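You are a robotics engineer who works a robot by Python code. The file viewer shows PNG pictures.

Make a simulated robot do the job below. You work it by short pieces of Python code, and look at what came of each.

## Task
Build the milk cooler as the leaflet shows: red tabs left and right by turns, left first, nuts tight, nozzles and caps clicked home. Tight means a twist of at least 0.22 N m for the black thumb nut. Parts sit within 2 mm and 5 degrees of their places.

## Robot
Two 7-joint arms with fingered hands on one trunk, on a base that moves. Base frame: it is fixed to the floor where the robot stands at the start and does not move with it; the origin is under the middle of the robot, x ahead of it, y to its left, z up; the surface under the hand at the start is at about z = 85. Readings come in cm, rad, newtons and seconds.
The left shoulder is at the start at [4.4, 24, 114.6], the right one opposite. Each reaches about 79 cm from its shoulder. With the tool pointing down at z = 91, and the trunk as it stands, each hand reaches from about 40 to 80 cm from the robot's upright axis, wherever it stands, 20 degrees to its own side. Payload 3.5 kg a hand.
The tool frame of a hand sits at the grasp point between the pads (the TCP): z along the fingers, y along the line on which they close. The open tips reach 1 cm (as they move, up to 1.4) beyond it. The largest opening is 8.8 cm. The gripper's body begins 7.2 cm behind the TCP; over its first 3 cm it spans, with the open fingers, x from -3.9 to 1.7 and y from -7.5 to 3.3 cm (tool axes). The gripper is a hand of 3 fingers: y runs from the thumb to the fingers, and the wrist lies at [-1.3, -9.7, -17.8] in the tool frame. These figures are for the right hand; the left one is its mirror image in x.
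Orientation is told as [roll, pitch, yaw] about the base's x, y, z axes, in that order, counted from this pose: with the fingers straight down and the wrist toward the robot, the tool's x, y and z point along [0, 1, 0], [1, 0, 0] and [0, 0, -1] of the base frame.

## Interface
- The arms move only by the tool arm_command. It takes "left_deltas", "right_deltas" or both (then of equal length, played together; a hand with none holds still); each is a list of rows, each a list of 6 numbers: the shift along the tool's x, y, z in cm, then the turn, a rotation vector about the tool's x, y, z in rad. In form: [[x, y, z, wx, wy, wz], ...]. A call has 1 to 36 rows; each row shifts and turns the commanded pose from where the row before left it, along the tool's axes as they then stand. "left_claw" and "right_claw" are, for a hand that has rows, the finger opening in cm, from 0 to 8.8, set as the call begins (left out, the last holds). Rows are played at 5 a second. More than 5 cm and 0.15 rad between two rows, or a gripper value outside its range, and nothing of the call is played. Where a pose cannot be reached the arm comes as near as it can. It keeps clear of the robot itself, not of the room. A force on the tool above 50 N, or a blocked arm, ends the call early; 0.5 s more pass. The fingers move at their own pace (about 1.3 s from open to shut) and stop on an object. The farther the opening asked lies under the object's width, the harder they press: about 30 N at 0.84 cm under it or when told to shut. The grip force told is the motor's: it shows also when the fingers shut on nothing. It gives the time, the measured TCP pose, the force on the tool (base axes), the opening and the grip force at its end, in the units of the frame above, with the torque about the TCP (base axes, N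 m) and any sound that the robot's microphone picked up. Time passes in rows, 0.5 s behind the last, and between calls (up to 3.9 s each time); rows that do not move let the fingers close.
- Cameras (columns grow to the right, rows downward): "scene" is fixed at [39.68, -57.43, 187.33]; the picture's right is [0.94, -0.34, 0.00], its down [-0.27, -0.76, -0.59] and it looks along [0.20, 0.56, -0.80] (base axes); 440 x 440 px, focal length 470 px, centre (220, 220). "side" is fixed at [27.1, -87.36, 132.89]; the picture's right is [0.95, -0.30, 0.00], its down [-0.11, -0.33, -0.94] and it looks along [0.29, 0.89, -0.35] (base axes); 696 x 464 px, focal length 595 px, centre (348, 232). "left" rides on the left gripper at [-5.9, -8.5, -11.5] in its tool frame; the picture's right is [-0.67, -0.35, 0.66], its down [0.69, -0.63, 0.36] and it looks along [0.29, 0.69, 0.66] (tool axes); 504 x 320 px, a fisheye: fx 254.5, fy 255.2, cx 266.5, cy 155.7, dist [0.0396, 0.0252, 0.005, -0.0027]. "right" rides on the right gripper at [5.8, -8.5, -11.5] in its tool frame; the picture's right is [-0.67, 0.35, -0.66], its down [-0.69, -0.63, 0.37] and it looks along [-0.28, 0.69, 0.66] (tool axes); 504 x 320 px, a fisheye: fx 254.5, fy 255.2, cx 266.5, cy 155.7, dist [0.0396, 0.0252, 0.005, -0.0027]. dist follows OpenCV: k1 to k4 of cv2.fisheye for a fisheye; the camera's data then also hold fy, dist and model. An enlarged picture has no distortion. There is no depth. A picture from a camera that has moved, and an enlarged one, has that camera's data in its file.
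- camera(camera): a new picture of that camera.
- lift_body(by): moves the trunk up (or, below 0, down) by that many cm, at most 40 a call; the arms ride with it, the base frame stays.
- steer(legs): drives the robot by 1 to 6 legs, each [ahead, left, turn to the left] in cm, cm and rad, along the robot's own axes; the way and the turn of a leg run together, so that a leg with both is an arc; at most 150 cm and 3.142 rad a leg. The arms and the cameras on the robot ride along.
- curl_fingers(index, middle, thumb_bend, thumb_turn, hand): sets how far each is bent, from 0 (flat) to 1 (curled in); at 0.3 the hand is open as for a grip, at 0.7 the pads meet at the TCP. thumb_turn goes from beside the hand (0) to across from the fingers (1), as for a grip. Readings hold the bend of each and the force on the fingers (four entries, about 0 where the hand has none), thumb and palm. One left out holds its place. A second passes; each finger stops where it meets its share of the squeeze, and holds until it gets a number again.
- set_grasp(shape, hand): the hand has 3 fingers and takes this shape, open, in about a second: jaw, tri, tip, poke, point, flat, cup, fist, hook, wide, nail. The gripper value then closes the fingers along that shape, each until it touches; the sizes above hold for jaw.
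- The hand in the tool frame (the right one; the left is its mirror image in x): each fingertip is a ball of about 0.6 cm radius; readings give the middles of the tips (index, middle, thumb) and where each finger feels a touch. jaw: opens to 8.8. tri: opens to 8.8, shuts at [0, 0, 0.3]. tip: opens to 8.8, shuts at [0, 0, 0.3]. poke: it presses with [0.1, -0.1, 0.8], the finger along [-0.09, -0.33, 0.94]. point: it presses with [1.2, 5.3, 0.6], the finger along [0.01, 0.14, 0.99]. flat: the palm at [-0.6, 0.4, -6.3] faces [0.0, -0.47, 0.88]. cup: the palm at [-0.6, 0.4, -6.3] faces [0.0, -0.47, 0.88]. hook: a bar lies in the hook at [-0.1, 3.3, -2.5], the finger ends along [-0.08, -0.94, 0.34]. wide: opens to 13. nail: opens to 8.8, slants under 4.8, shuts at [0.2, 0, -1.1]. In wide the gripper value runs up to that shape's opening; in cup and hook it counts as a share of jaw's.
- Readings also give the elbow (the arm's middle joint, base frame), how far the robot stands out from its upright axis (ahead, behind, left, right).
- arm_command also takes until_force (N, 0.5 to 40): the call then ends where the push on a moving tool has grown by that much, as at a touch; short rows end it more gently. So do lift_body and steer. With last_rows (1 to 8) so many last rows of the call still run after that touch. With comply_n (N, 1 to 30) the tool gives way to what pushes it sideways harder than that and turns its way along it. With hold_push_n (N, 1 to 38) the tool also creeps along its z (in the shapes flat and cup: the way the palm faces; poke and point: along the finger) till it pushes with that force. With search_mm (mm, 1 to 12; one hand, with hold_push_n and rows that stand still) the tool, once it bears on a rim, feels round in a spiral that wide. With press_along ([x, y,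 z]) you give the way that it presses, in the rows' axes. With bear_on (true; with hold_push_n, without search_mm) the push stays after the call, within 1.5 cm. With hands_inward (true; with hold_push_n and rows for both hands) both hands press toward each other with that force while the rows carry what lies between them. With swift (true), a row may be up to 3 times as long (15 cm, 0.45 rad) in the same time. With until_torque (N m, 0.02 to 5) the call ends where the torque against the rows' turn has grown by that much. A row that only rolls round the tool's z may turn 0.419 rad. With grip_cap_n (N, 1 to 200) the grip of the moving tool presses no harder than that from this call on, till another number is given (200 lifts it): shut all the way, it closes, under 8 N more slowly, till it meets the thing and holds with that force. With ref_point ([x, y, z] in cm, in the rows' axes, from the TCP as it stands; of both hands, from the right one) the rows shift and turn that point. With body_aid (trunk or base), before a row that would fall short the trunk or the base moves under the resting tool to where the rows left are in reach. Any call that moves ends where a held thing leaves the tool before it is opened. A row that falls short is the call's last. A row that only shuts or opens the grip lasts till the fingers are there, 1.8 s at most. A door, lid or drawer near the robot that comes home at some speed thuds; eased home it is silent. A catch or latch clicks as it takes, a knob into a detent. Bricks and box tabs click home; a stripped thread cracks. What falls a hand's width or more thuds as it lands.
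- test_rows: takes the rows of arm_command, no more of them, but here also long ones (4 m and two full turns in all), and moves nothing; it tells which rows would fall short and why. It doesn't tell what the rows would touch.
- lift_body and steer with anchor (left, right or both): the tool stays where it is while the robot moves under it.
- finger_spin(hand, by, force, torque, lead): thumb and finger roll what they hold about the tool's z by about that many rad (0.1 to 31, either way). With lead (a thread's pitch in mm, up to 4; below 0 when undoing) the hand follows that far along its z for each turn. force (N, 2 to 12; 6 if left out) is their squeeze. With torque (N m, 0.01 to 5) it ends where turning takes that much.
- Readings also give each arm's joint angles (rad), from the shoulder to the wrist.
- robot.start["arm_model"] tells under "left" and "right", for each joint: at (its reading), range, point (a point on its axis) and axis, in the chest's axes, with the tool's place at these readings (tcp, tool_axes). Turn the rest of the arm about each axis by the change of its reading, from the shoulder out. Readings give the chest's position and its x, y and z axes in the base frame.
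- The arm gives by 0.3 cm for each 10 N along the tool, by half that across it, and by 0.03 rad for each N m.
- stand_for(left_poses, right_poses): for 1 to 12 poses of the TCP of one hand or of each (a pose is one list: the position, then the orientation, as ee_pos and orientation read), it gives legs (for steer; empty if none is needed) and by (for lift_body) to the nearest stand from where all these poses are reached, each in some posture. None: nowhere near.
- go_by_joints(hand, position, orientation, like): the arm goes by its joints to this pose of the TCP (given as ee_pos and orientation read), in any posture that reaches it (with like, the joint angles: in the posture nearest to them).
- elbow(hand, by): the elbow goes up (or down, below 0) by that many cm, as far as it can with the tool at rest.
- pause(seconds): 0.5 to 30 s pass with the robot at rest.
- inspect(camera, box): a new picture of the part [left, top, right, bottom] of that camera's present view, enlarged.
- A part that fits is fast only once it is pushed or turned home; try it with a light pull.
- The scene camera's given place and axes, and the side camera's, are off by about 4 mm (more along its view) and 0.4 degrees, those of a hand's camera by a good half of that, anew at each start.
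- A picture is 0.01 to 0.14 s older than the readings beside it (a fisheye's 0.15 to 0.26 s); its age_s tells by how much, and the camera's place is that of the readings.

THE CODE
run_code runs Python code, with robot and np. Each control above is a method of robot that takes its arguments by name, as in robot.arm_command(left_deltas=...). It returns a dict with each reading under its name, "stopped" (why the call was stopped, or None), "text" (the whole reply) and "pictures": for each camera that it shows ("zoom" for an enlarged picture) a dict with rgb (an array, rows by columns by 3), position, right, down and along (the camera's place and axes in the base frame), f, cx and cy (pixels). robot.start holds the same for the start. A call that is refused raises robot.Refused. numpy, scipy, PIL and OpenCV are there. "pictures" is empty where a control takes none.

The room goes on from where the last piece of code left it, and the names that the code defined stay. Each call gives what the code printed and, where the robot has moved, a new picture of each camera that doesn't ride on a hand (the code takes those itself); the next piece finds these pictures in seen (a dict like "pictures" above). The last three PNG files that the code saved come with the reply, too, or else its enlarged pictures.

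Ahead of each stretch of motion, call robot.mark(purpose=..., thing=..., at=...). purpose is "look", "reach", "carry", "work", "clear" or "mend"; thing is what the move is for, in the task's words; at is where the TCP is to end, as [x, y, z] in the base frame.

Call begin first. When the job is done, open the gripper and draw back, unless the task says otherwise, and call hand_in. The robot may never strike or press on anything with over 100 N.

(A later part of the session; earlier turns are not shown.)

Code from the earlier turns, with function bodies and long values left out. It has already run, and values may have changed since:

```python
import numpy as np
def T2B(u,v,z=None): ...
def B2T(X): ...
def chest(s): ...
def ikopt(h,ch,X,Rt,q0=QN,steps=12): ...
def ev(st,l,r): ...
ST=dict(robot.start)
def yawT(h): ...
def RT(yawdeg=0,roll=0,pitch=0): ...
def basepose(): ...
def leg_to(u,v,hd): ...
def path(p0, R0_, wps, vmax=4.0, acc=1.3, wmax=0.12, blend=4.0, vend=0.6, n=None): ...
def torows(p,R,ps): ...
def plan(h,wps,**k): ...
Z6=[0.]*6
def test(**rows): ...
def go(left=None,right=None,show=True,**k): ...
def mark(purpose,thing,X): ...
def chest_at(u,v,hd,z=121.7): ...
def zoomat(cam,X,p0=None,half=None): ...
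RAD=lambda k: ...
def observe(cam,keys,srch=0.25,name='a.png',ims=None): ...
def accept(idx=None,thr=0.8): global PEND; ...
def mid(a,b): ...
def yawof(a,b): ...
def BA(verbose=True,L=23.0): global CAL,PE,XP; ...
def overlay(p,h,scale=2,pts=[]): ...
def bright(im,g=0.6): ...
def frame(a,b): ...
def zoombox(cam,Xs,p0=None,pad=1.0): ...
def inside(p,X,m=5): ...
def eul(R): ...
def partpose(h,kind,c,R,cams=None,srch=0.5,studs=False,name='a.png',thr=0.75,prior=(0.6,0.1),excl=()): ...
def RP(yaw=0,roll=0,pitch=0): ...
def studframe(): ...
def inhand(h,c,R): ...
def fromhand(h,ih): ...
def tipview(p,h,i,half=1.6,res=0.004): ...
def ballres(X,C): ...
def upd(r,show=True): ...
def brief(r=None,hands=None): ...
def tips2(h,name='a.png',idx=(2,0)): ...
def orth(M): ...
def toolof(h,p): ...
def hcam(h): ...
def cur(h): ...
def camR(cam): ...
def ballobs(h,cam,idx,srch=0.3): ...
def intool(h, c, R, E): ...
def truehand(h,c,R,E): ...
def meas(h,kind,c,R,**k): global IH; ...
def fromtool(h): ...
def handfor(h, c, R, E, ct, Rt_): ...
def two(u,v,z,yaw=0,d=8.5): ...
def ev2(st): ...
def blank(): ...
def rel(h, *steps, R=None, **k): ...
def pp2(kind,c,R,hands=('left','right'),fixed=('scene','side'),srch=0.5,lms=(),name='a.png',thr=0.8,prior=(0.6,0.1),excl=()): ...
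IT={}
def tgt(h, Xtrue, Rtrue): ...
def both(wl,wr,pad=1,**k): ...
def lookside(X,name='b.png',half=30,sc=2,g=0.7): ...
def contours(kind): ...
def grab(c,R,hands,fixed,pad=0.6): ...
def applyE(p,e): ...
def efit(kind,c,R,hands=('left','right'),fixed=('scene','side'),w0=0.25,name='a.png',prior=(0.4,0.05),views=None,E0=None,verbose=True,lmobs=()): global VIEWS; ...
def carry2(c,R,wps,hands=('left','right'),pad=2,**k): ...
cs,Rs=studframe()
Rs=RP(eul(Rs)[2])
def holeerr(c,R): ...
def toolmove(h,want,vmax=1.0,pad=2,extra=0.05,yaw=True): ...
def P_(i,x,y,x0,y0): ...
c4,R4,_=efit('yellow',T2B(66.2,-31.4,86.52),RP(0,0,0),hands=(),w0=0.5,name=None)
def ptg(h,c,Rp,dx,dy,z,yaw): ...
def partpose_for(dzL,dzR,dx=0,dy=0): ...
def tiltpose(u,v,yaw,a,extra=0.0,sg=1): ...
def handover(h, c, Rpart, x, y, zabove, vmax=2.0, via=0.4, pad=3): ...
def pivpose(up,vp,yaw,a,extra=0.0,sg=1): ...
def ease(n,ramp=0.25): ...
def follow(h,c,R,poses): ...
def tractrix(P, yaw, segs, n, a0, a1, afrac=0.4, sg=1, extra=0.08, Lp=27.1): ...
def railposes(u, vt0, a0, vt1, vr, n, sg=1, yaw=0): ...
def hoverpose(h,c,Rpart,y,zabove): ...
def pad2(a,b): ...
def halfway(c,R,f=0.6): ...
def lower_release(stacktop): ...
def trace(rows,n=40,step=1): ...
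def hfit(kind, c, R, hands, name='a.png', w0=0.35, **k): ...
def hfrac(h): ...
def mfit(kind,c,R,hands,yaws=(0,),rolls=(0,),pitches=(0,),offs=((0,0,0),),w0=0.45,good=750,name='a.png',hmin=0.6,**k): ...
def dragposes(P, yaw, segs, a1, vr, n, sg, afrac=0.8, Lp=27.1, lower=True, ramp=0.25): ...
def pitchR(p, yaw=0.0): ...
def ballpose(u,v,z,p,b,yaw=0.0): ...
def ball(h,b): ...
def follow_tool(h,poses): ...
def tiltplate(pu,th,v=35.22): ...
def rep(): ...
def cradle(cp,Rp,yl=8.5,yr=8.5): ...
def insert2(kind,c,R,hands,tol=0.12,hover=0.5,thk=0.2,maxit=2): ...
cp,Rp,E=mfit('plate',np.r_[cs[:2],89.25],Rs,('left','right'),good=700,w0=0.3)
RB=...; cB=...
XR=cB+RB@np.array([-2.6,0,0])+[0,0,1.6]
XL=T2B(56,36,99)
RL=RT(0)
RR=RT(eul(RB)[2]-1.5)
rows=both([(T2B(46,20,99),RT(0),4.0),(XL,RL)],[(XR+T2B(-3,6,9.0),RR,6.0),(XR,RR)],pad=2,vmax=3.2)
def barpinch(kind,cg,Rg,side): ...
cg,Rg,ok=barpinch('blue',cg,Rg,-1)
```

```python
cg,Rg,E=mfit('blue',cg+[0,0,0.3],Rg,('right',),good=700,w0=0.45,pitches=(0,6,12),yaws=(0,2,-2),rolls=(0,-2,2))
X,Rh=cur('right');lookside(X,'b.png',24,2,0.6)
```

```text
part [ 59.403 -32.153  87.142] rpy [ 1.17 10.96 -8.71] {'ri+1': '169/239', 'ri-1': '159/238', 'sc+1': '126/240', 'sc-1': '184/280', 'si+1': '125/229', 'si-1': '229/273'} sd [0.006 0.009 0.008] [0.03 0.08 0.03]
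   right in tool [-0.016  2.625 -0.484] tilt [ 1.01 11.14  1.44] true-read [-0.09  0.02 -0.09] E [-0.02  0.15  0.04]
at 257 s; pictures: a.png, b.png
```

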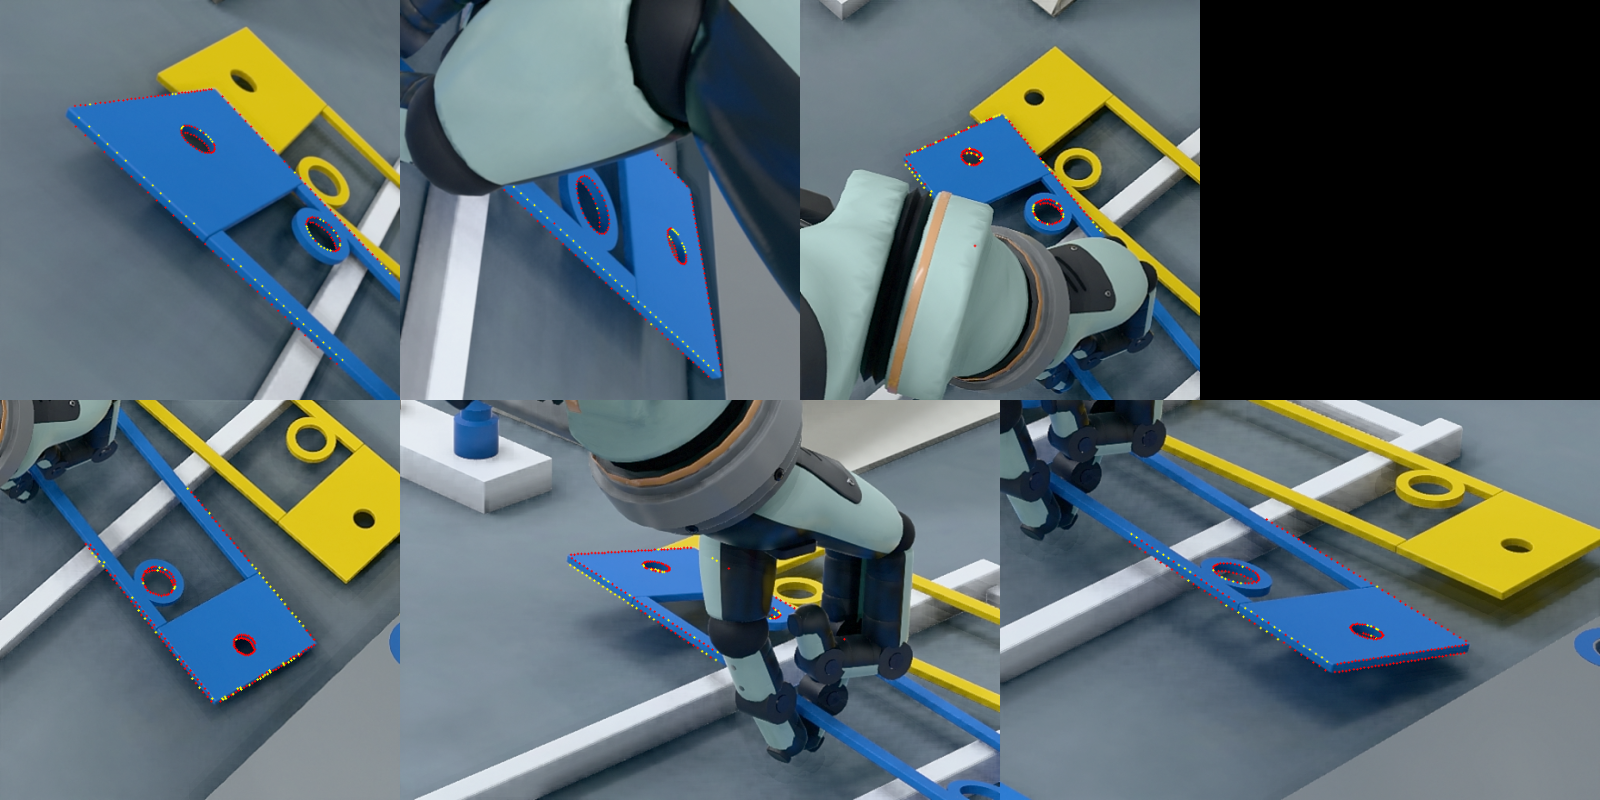

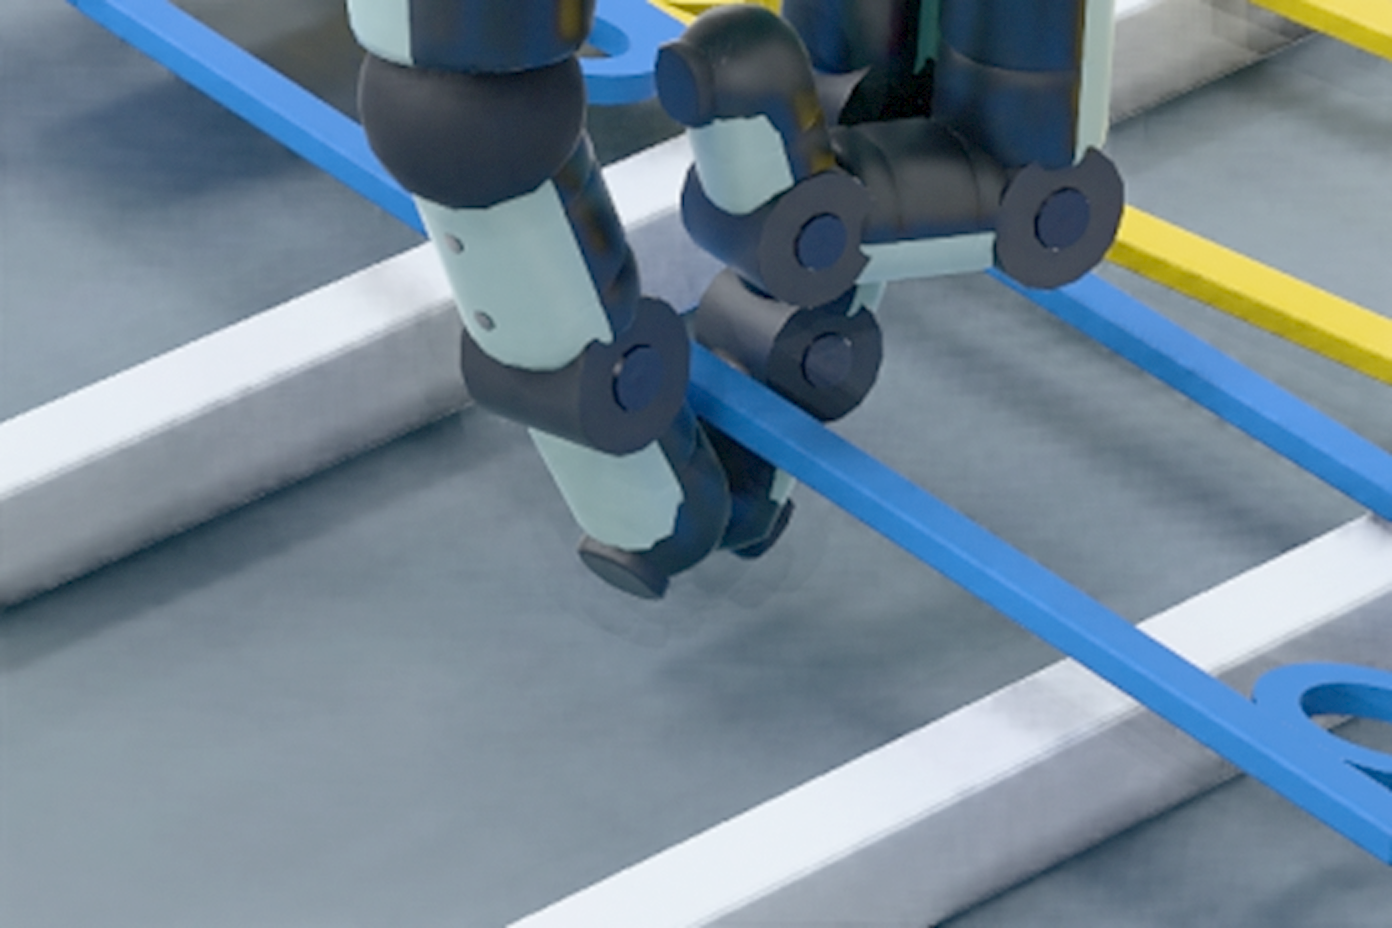

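```python
mark('mend','blue gasket',cur('right')[0])
r=go(right=[[0.0,0,-0.14,0,0,0],Z6,Z6],right_claw=1.6,show=False)
cg,Rg,E=mfit('blue',cB,RB,('right',),good=700,w0=0.45,yaws=(0,2,-2))
brief()
```

```text
part [ 59.314 -32.154  86.606] rpy [ 1.19  0.35 -8.62] {'ri+1': '209/239', 'ri-1': '168/242', 'sc+1': '136/240', 'sc-1': '151/279', 'si+1': '149/237', 'si-1': '252/278'} sd [0.006 0.009 0.008] [0.03 0.09 0.03]
   right in tool [0.03  2.618 0.125] tilt [0.99 0.56 1.59] true-read [-0.16 -0.02  0.02] E [-0.15  0.11 -0.02]
t 258.1 stopped None {}
  right [ 56.89 -31.7   86.7 ] rp [0.002, -0.004] yaw -10.26 F [-0.1  0.1 -0.1] meanF [0.29 0.14 0.07] M [ 0.01  0.03 -0.03] gap 1.59 gf 0.1 ff [0.1, 0.0, 0.1, 0.0, 0.0, 0.0] tips [[0.0, 1.39, 0.36], [-0.75, -0.3, -3.96], [0.02, -1.56, 0.15]] q [ 1.05  1.23 -1.44  1.08  1.58 -0.51  0.58]
at 258 s; pictures: scene, side, a.png
```

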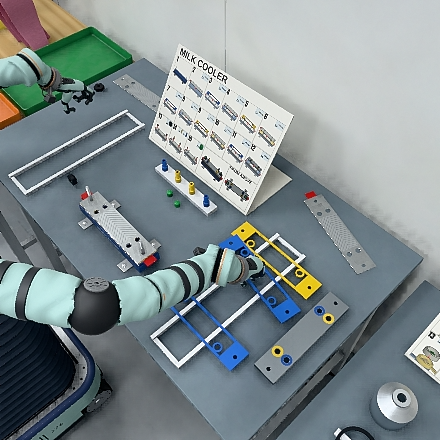

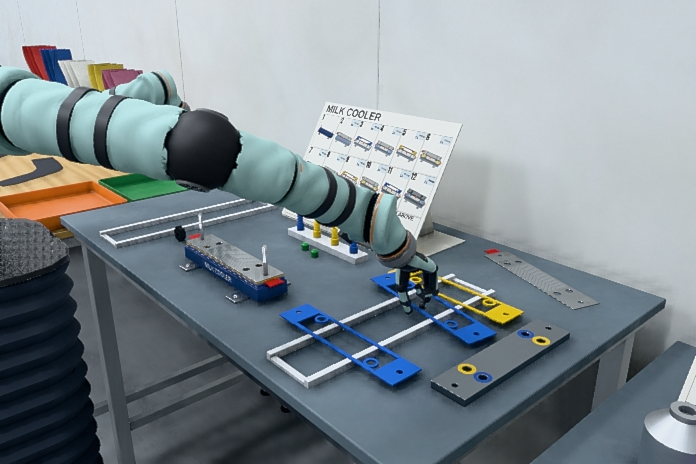

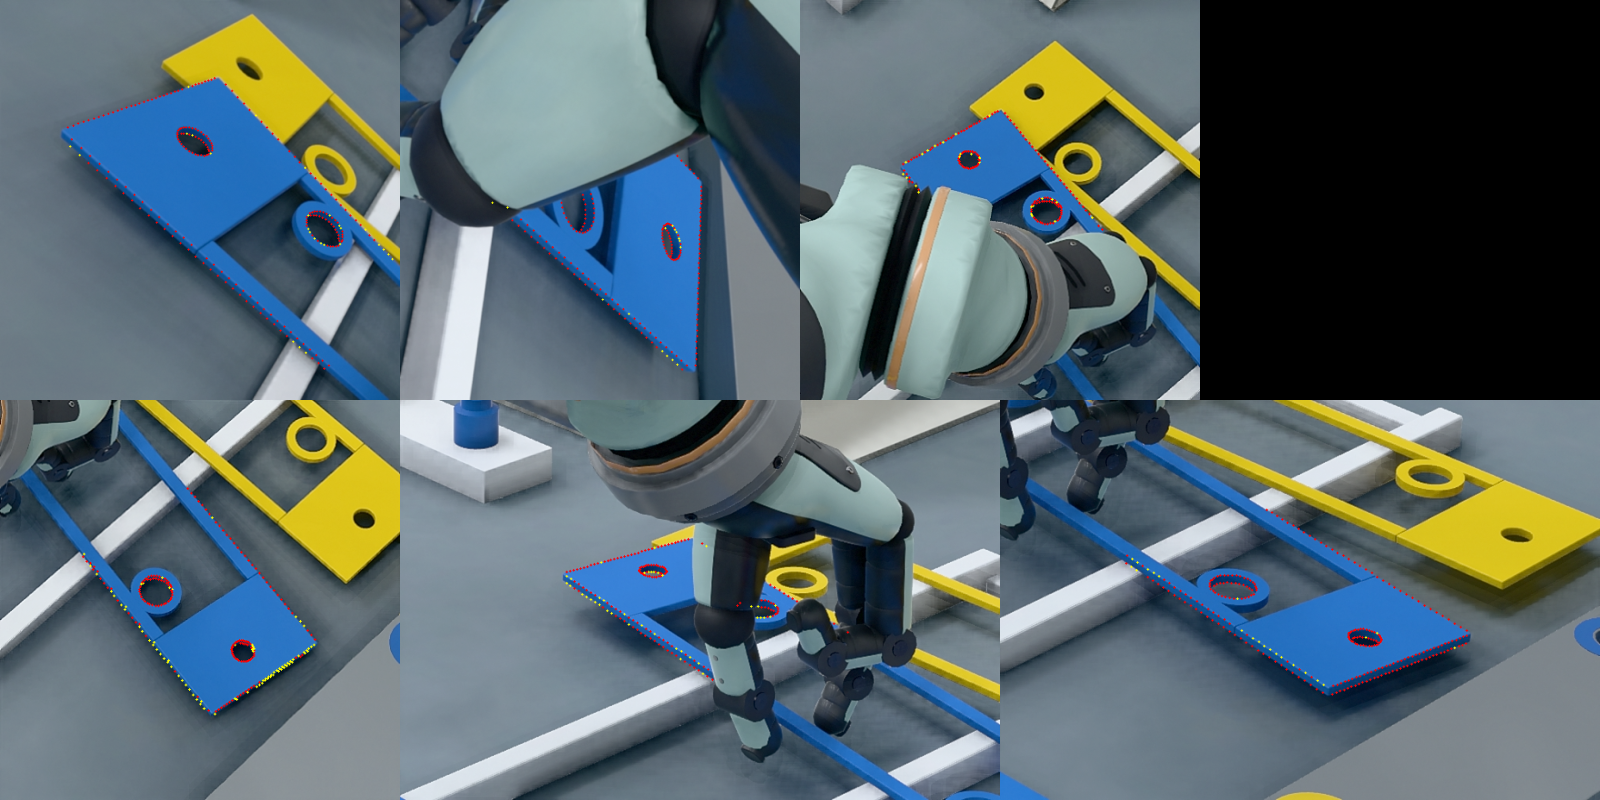

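```python
def closebar(kind,cg,Rg,side,dz=0):
    r=go(right=[[0,0,dz,0,0,0],Z6,Z6],right_claw=0.4,grip_cap_n=7)
    t=r.get('right_touch')
    ok=bool(t and t[0] and t[2] and 0.35<r['right_finger_gap']<0.75 and abs(t[0][2]-0.25)<0.25 and abs(t[2][2]-0.25)<0.25)
    if ok:
        mark('carry',kind+' gasket',cs+T2B(2.6*side,0,-5))
        r=go(right=rel('right',(0,0,2.2),vmax=1.5)+[Z6]*2)
        cg,Rg,E=mfit(kind,cg+[0,0,2.1],Rg,('right',),good=700,w0=0.45,pitches=(0,-5,5),rolls=(0,2,-2),yaws=(0,1.5))
    return cg,Rg,ok
cg,Rg,ok=closebar('blue',cg,Rg,-1,-0.05);print(ok)
```

```text
t 259.4 stopped None {'right_touch': [[0.16, 0.26, 0.39], None, [0.01, -0.36, 0.21]]}
  right [ 56.81 -31.65  86.77] rp [0.002, -0.004] yaw -10.26 F [-0.2 -0.4 -0.3] meanF [ 0.11 -0.09  0.06] M [-0.01  0.02  0.02] gap 0.73 gf 7.1 ff [5.1, 0.0, 0.0, 0.1, 5.0, 0.1] tips [[0.12, 0.7, 0.26], [-0.82, -0.31, -4.42], [0.05, -0.78, 0.2]] q [ 1.05  1.23 -1.44  1.08  1.57 -0.51  0.58]
t 260.5 stopped None {'right_touch': [[0.11, 0.32, 0.12], None, [-0.03, -0.31, 0.16]]}
  right [ 56.95 -31.63  89.03] rp [0.002, -0.004] yaw -10.26 F [-0.1 -0.4 -0.4] meanF [0.04 0.43 0.14] M [-0.04  0.02  0.  ] gap 0.73 gf 7.0 ff [5.1, 0.1, 0.0, 0.0, 5.1, 0.0] tips [[0.12, 0.7, 0.26], [-0.67, -0.29, -4.9], [0.05, -0.78, 0.2]] q [ 1.08  1.27 -1.43  1.14  1.58 -0.56  0.61]
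part [ 59.32  -32.03   88.645] rpy [ 1.64  6.36 -7.14] {'ri+1': '67/241', 'ri-1': '46/241', 'sc+1': '126/239', 'sc-1': '168/280', 'si+1': '123/232', 'si-1': '224/275'} sd [0.006 0.009 0.008] [0.04 0.1  0.04]
   right in tool [-0.132  2.254  0.044] tilt [1.47 6.68 3.05] true-read [ 0.17  0.13 -0.35] E [ 0.28  0.29 -0.25]
True
at 261 s; pictures: scene, side, a.png
```

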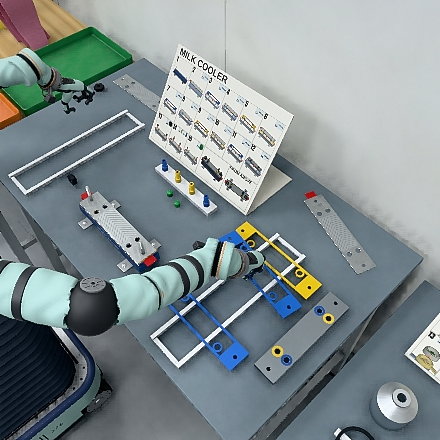

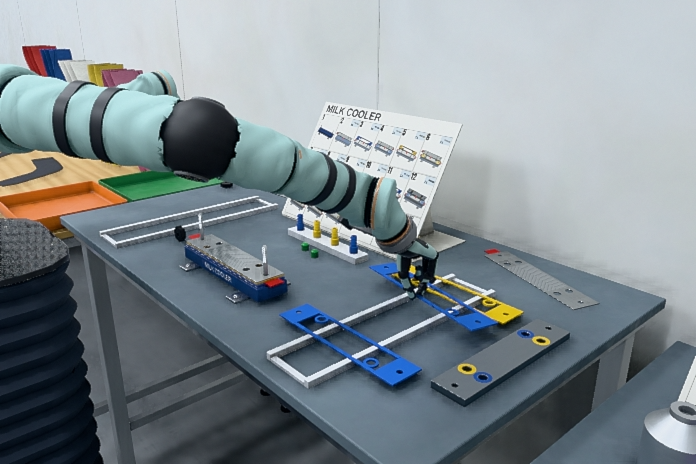

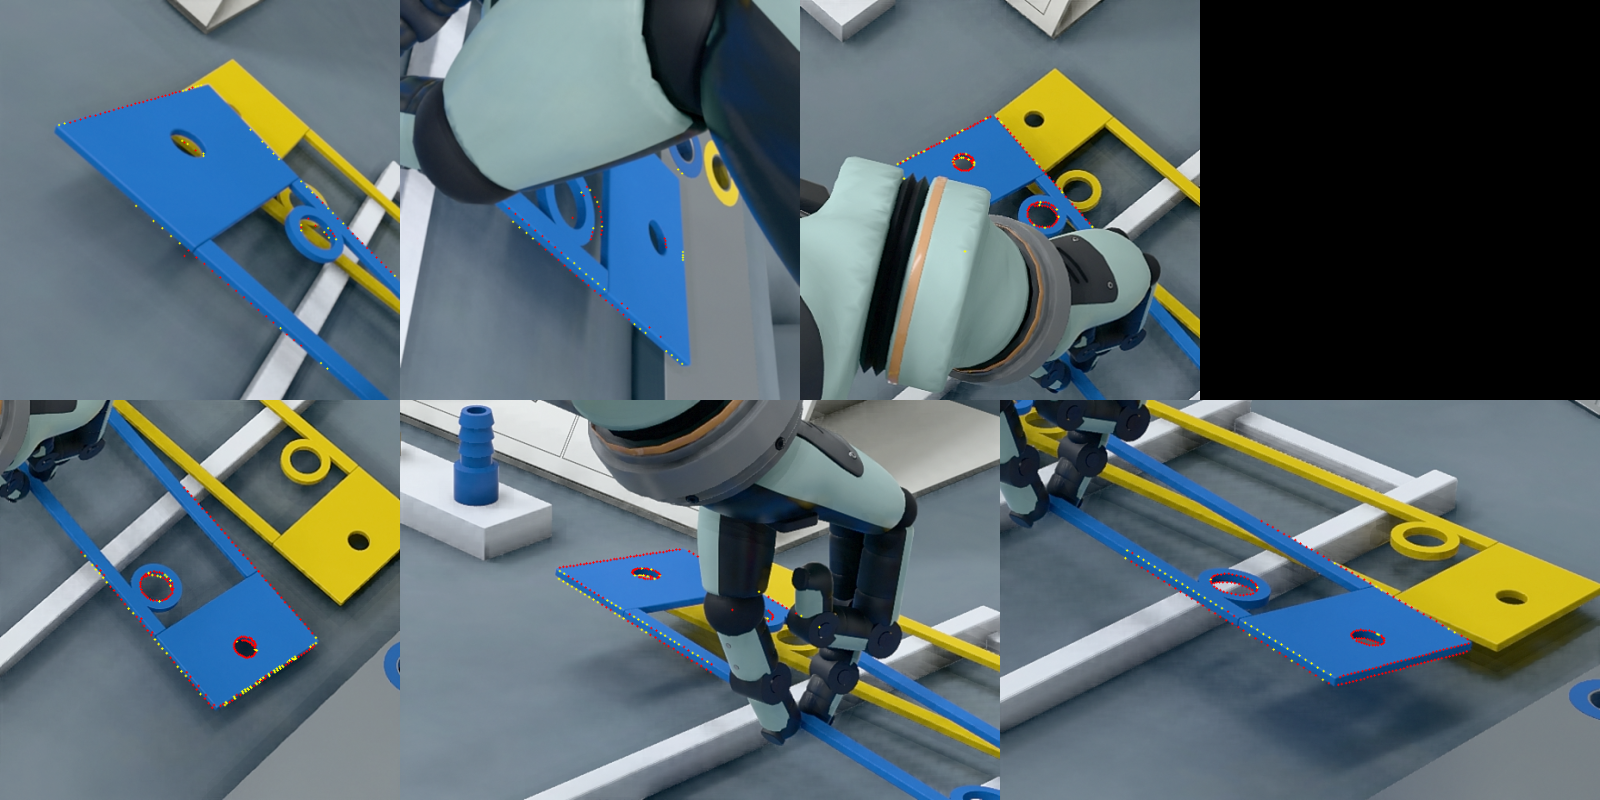

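```python
cg,Rg,E=mfit('blue',cg,Rg,('right',),good=900,w0=0.3,pitches=(0,-1.5))
c_,R_,E_=efit('blue',cg,Rg,hands=('right',),fixed=(),w0=0.35,name='b.png')
```

```text
part [ 59.434 -32.052  88.635] rpy [ 1.59  5.93 -7.89] {'ri+1': '148/239', 'ri-1': '116/240', 'sc+1': '31/239', 'sc-1': '115/281', 'si+1': '45/232', 'si-1': '205/275'} sd [0.012 0.011 0.01 ] [0.04 0.11 0.06]
   right in tool [0.096 2.62  0.45 ] tilt [1.48 6.26 2.31] true-read [-0.11 -0.05  0.04] E [-0.01  0.12  0.13]
part [ 59.407 -32.194  88.528] rpy [ 1.93  6.34 -7.8 ] {'ri+1': '144/240', 'ri-1': '164/240'} sd [0.133 0.133 0.133] [0.09 0.13 0.09]
   right in tool [0.049 2.598 0.426] tilt [1.75 6.65 2.44] true-read [-0.11 -0.15 -0.09] E [0.   0.02 0.01]
at 261 s; pictures: a.png, b.png
```

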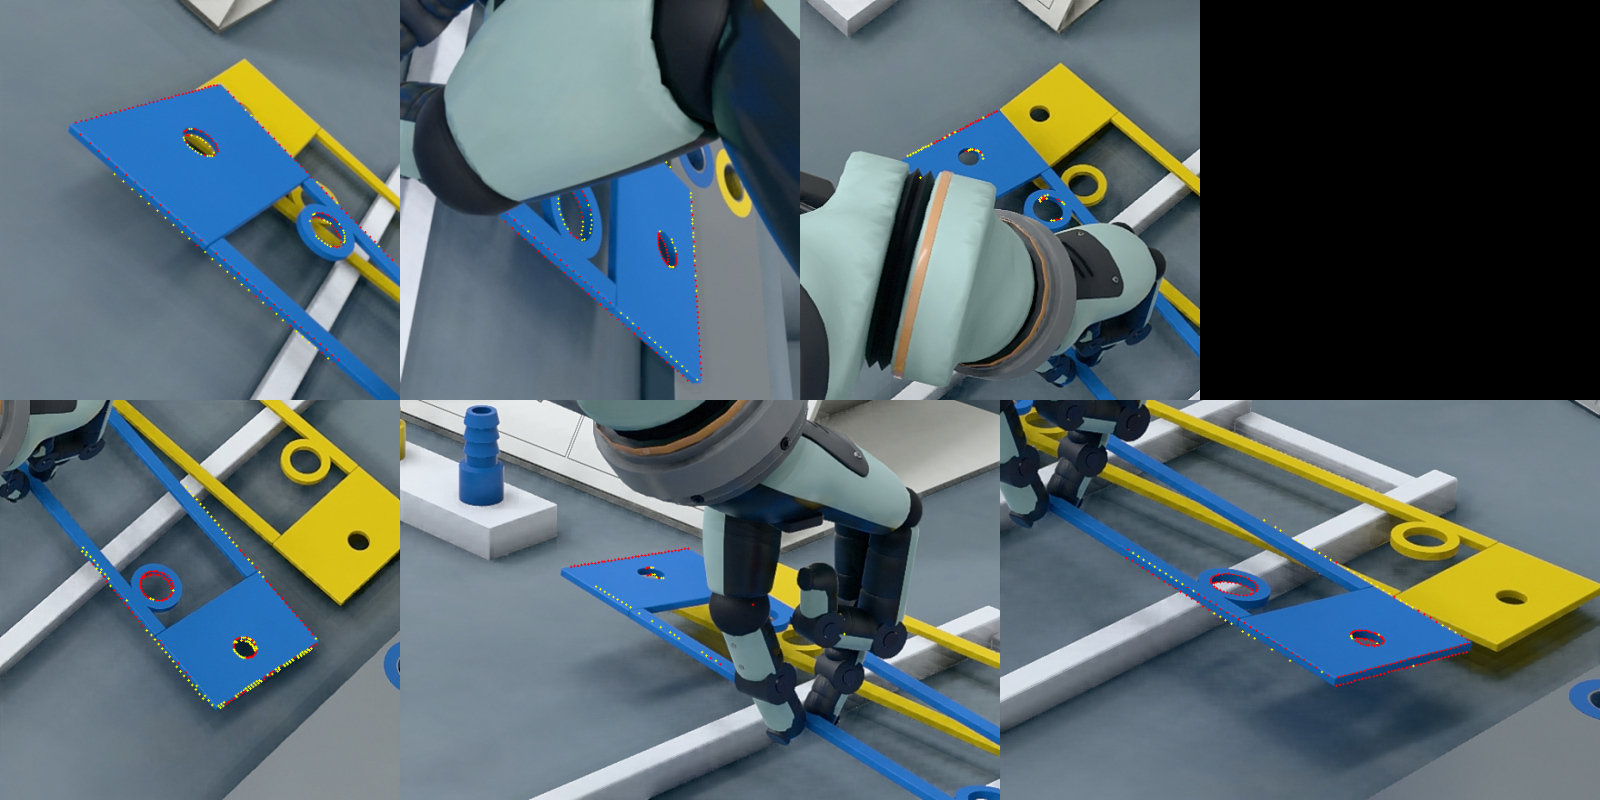

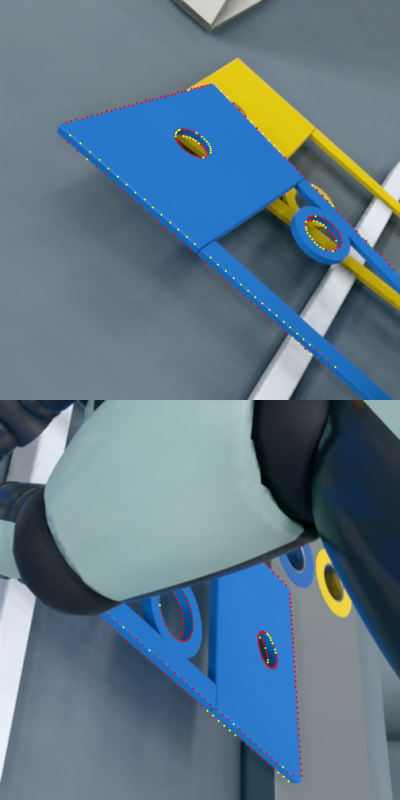

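```python
hov=cs+[0,0,1.3]
rows,(ce,Re)=carry2(cg,Rg,[(T2B(55,-27.5,98.0),Rs,5.0),(cs+T2B(1.0,-2.0,0)+[0,0,3.2],Rs,2.0),(hov,Rs)],hands=('right',),vmax=2.8,acc=0.7,pad=4)
print(len(rows['right']));test(**rows)
r=go(**rows)
cg,Rg,E=mfit('blue',ce,Re,('right',),good=750,w0=0.4,pitches=(0,4),rolls=(0,2,-2),yaws=(0,1.5,3))
holeerr(cg,Rg)
```

```text
24
test: every row is in reach
t 265.3 stopped stopped in row 22 (right hand): the held thing left the tool; the commanded pose is now the measured one {}
  right [39.57  2.27 96.25] rp [-0.025, -0.107] yaw -2.53 F [0.4 0.4 0. ] meanF [-0.47  0.63 -0.2 ] M [ 0.03  0.01 -0.03] gap 0.73 gf 6.9 ff [0.0, 0.0, 0.1, 0.0, 0.0, 0.0] tips [[0.07, 0.39, 0.12], [-0.69, -0.17, -5.02], [0.15, -0.48, 0.08]] q [ 1.21  1.11 -1.4   2.42  1.07 -1.81  2.28]
part [42.208  2.049 96.012] rpy [ 1.06 -0.14  0.08] {'ri+1': '21/240', 'ri-1': '39/241', 'sc+1': '16/241', 'sc-1': '15/281', 'si+1': '20/230', 'si-1': '7/273'} sd [0.018 0.034 0.024] [0.12 0.23 0.09]
   right in tool [0.124 2.793 0.737] tilt [2.71 5.88 2.66] true-read [-0.22 -0.21  0.2 ] E [-0.11 -0.01  0.26]
hole - stud {'SL': array([ 0.127, -0.047,  1.453]), 'SR': array([ 0.205, -0.05 ,  1.027])}
at 265 s; pictures: scene, side, a.png
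```

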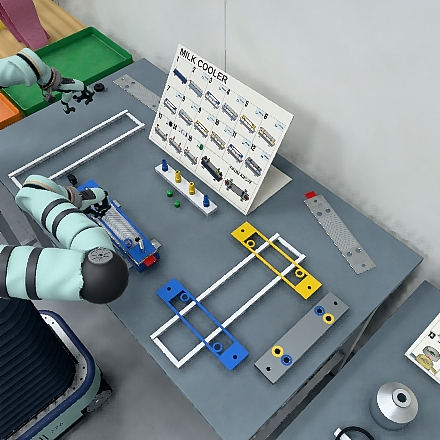

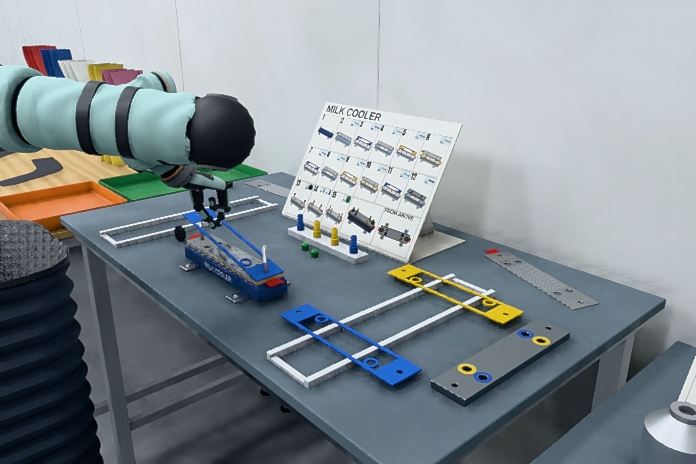

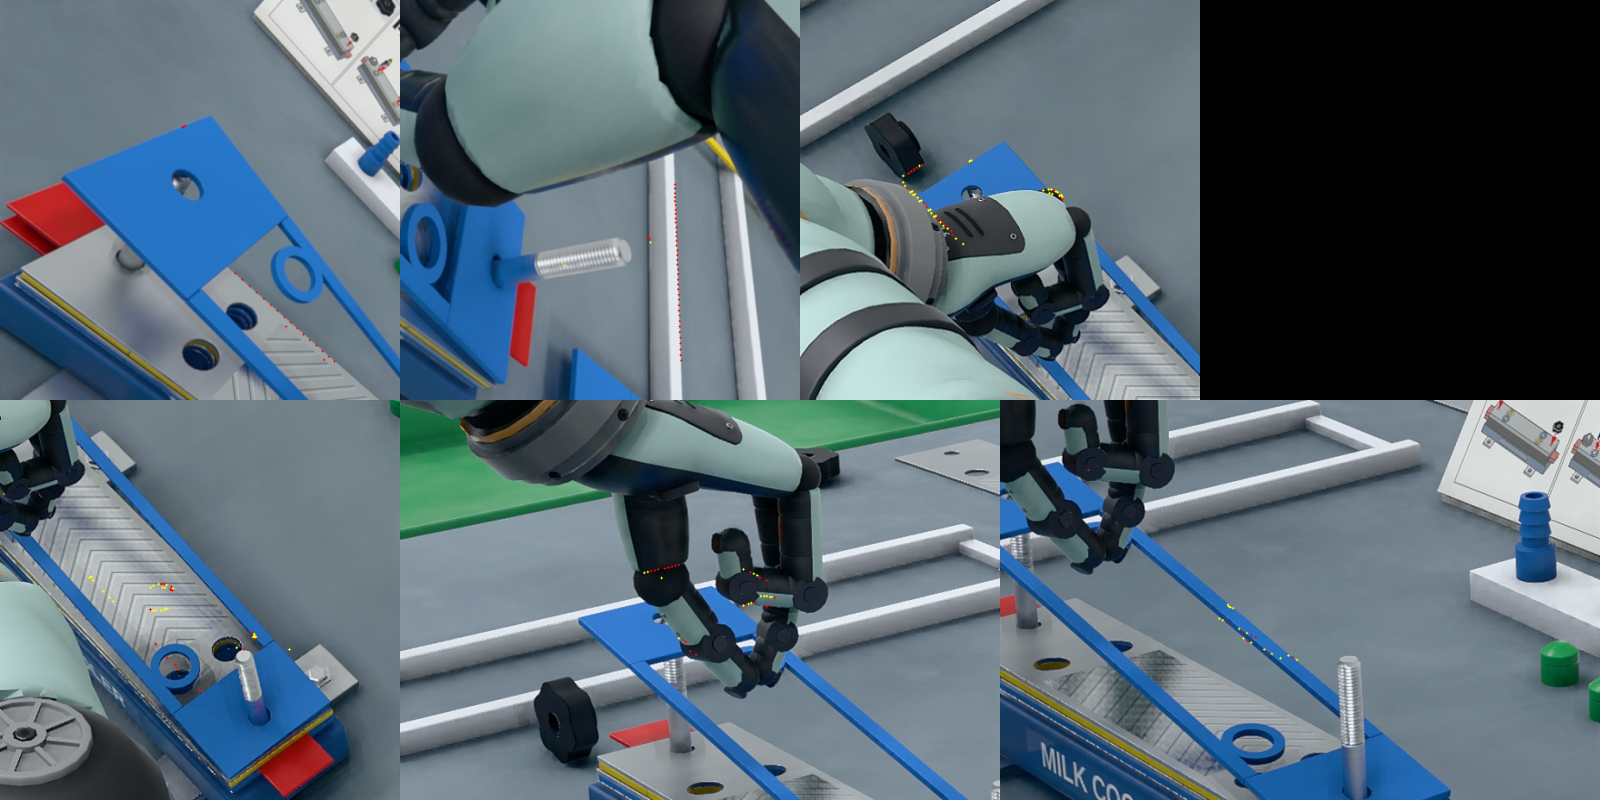

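```python
c1,R1=partpose_for(0.28,-4.85,0,-0.25)
cg,Rg,E=mfit('blue',c1,R1,('right',),good=750,w0=0.4,pitches=(0,4,-4),rolls=(0,),yaws=(0,-1.2,1.2))
holeerr(cg,Rg)
```

```text
part [41.867  1.866 92.403] rpy [12.75  0.17  1.24] {'ri+1': '167/241', 'ri-1': '177/240', 'sc+1': '73/240', 'sc-1': '159/277', 'si+1': '97/238', 'si-1': '193/279'} sd [0.005 0.012 0.009] [0.05 0.09 0.04]
   right in tool [-0.145  2.106  4.134] tilt [14.5   6.14  3.85] true-read [-0.22 -0.06  0.04] E [-0.11  0.14  0.1 ]
hole - stud {'SL': array([-0.433, -0.515,  0.169]), 'SR': array([ 0.084,  0.05 , -4.909])}
at 265 s; pictures: a.png
```

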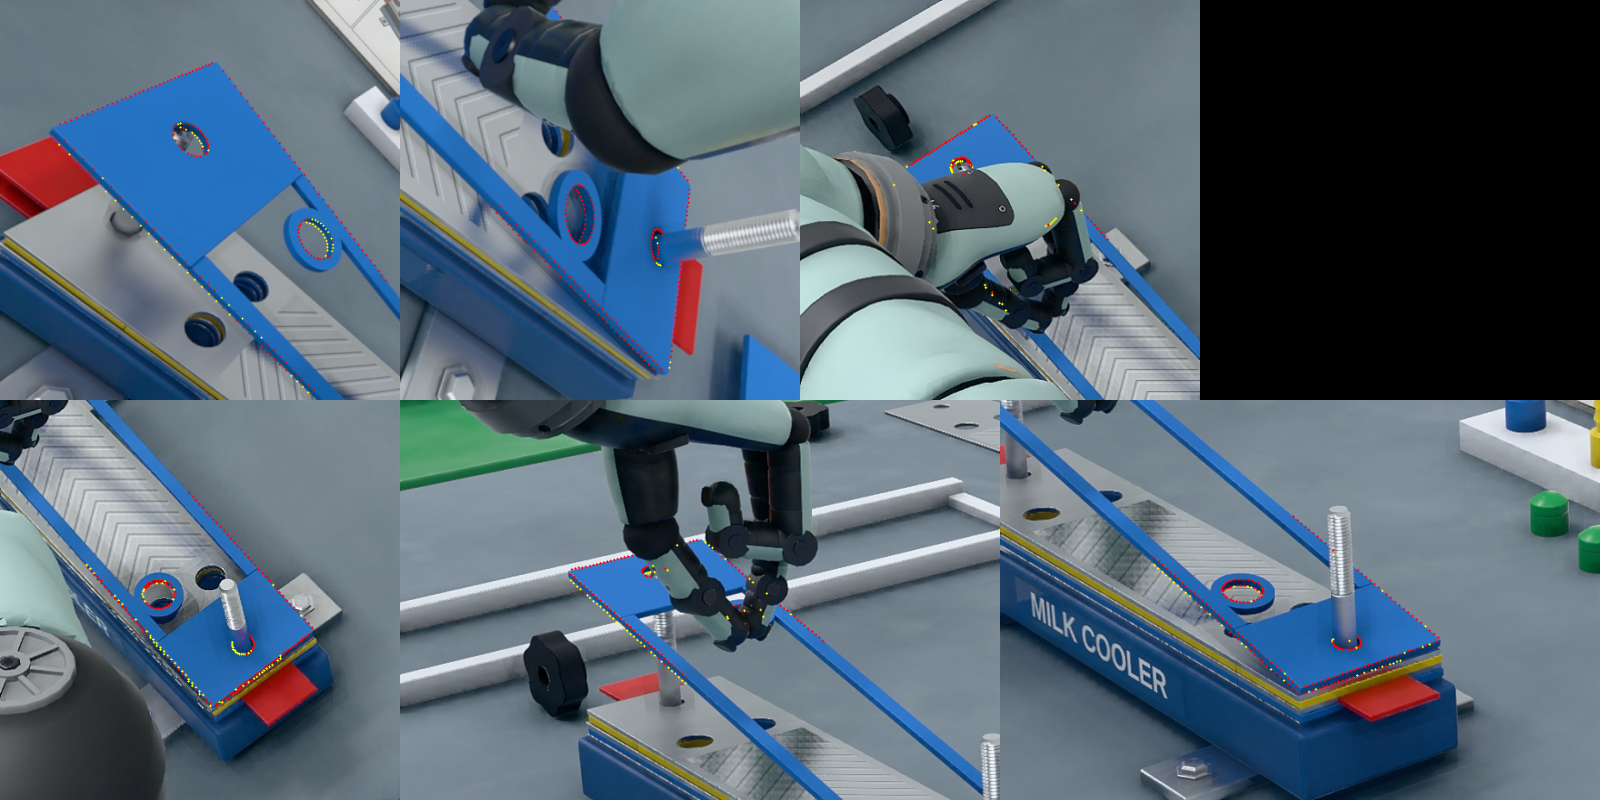

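```python
def barpose(c,R,want,dyaw=-1.5):
    Rh=R@RP(0,0,0).T@RT(dyaw);return c-Rh@np.array(want),Rh
Xt,Rt_=barpose(cg,Rg,[0.06,-2.6,0.95]);Xr,Rr=tgt('right',Xt,Rt_)
mark('mend','blue gasket',Xr)
X0,_=cur('right')
rows=plan('right',[(Xr+[0,0,1.2],Rr,1.0),(Xr,Rr)],vmax=2.0)+[Z6]*2
test(right=rows);trace(dict(right=rows))
r=go(right=rows,right_claw=1.6)
cg,Rg,E=mfit('blue',cg,Rg,('right',),good=750,w0=0.35)
```

```text
test: every row is in reach
right [[40.3, 2.2, 96.0], [42.0, 2.0, 95.4], [43.7, 1.8, 94.8], [44.7, 1.6, 93.9], [44.7, 1.6, 93.3], [44.7, 1.6, 93.3], [44.7, 1.6, 93.3]]
t 266.8 stopped None {}
  right [44.78  1.61 93.2 ] rp [0.218, 0.008] yaw -0.24 F [-0.4 -0.8 -0.5] meanF [ 0.13 -0.37 -0.14] M [-0.   -0.01  0.  ] gap 1.58 gf 0.1 ff [0.1, 0.0, 0.1, 0.0, 0.0, 0.0] tips [[0.09, 1.39, 0.26], [-0.72, -0.36, -4.0], [0.0, -1.34, 0.39]] q [ 1.09  1.18 -1.33  2.13  0.95 -1.14  1.88]
part [41.866  1.864 92.404] rpy [12.74  0.19  1.22] {'ri+1': '175/242', 'ri-1': '111/146', 'sc+1': '29/240', 'sc-1': '154/277', 'si+1': '156/238', 'si-1': '186/279'} sd [0.005 0.013 0.008] [0.05 0.1  0.04]
   right in tool [ 0.059 -2.679  0.901] tilt [ 0.09 -0.03  1.34] true-read [-0.23 -0.    0.05] E [-0.07  0.03  0.07]
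at 267 s; pictures: scene, side, a.png
```

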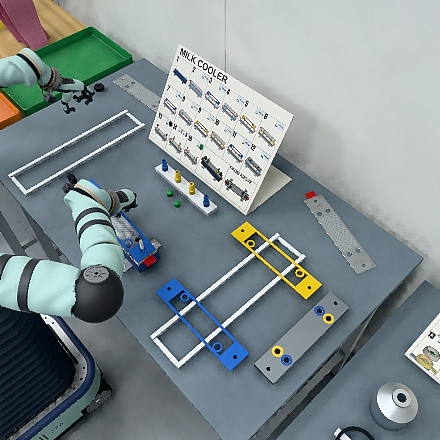

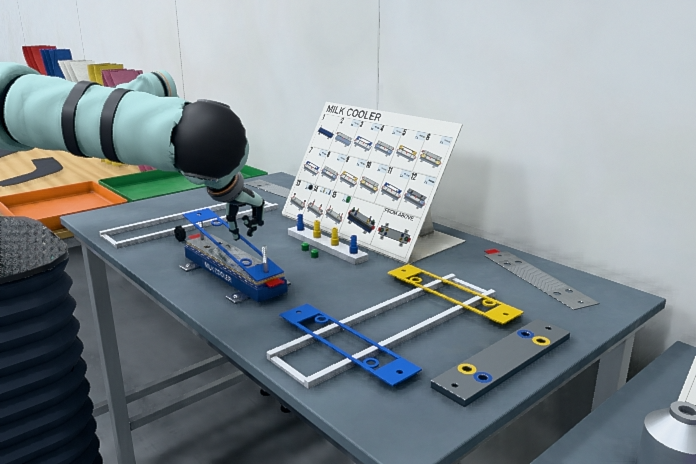

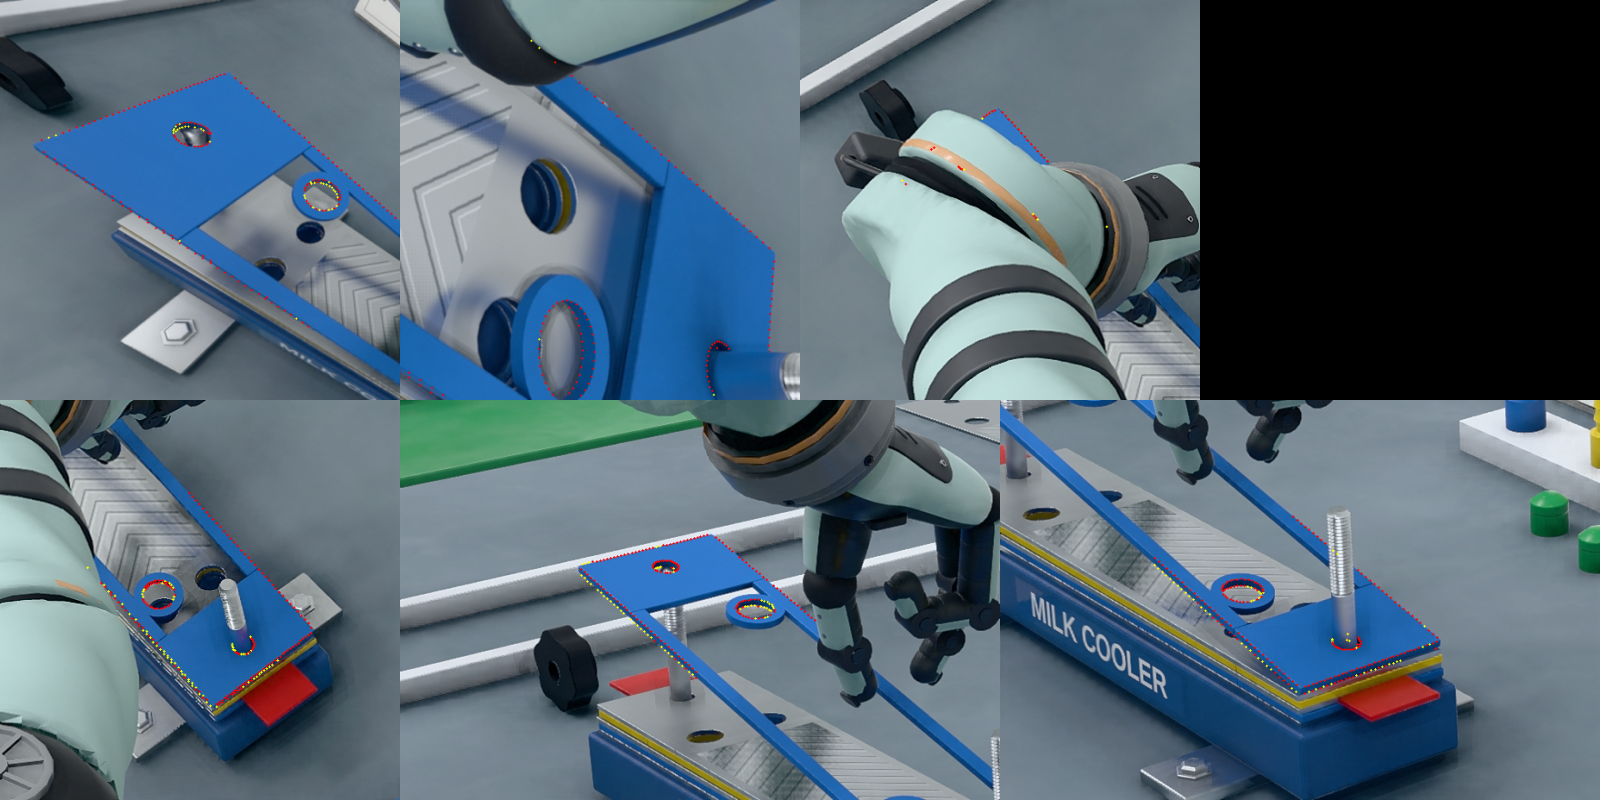

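```python
def seatbar(kind,cg,Rg,want=(0.06,-2.6,0.11)):
    r=go(right=toolmove('right',list(want),vmax=0.5,pad=2,extra=0,yaw=False),show=False)
    cg,Rg,E=mfit(kind,cg,Rg,('right',),good=750,w0=0.35)
    d=IT['right'][0]-np.array(want)
    if abs(d[2])>0.045 or abs(d[0])>0.2 or abs(d[1])>0.25:
        go(right=[list(d*0.9)+[0,0,0],Z6],show=False)
        cg,Rg,E=mfit(kind,cg,Rg,('right',),good=750,w0=0.35)
    return cg,Rg
cg,Rg=seatbar('blue',cg,Rg)
if 0.06<IT['right'][0][2]<0.17:
    r=go(right=[Z6]*2,right_claw=0.3,grip_cap_n=8)
    cg,Rg,E=mfit('blue',cg,Rg,('right',),good=750,w0=0.35,yaws=(0,1,-1),pitches=(0,-3,3))
    holeerr(cg,Rg)
```

```text
part [41.869  1.867 92.403] rpy [12.77  0.28  1.26] {'ri+1': '181/243', 'ri-1': '103/136', 'sc+1': '29/240', 'sc-1': '149/277', 'si+1': '149/238', 'si-1': '195/279'} sd [0.005 0.013 0.008] [0.05 0.1  0.04]
   right in tool [ 0.131 -2.688  0.131] tilt [0.08 0.03 1.41] true-read [-0.04  0.01 -0.01] E [-0.05  0.06  0.08]
t 268.8 stopped None {'right_touch': [[0.15, 0.28, 0.43], None, [-0.03, -0.26, 0.24]]}
  right [44.61  1.7  92.49] rp [0.218, 0.008] yaw -0.24 F [ 1.  -0.7  0.4] meanF [0.05 0.08 0.37] M [ 0.02  0.01 -0.02] gap 0.18 gf 0.0 ff [0.6, 0.0, 0.0, 0.0, 0.3, 0.0] tips [[0.14, 0.77, 0.34], [-0.72, -0.36, -4.0], [0.08, -0.8, 0.35]] q [ 1.07  1.17 -1.33  2.12  0.93 -1.14  1.89]
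part [42.007  1.861 92.372] rpy [12.65  0.46  0.45] {'ri+1': '190/242', 'ri-1': '109/135', 'sc+1': '28/240', 'sc-1': '159/277', 'si+1': '150/238', 'si-1': '210/280'} sd [0.005 0.013 0.008] [0.05 0.1  0.04]
   right in tool [ 0.101 -2.523  0.169] tilt [-0.05  0.03  0.55] true-read [-0.08  0.02  0.  ] E [-0.09  0.06  0.08]
hole - stud {'SL': array([-0.125, -0.513,  0.119]), 'SR': array([ 0.056,  0.039, -4.919])}
at 269 s; pictures: scene, side, a.png
```

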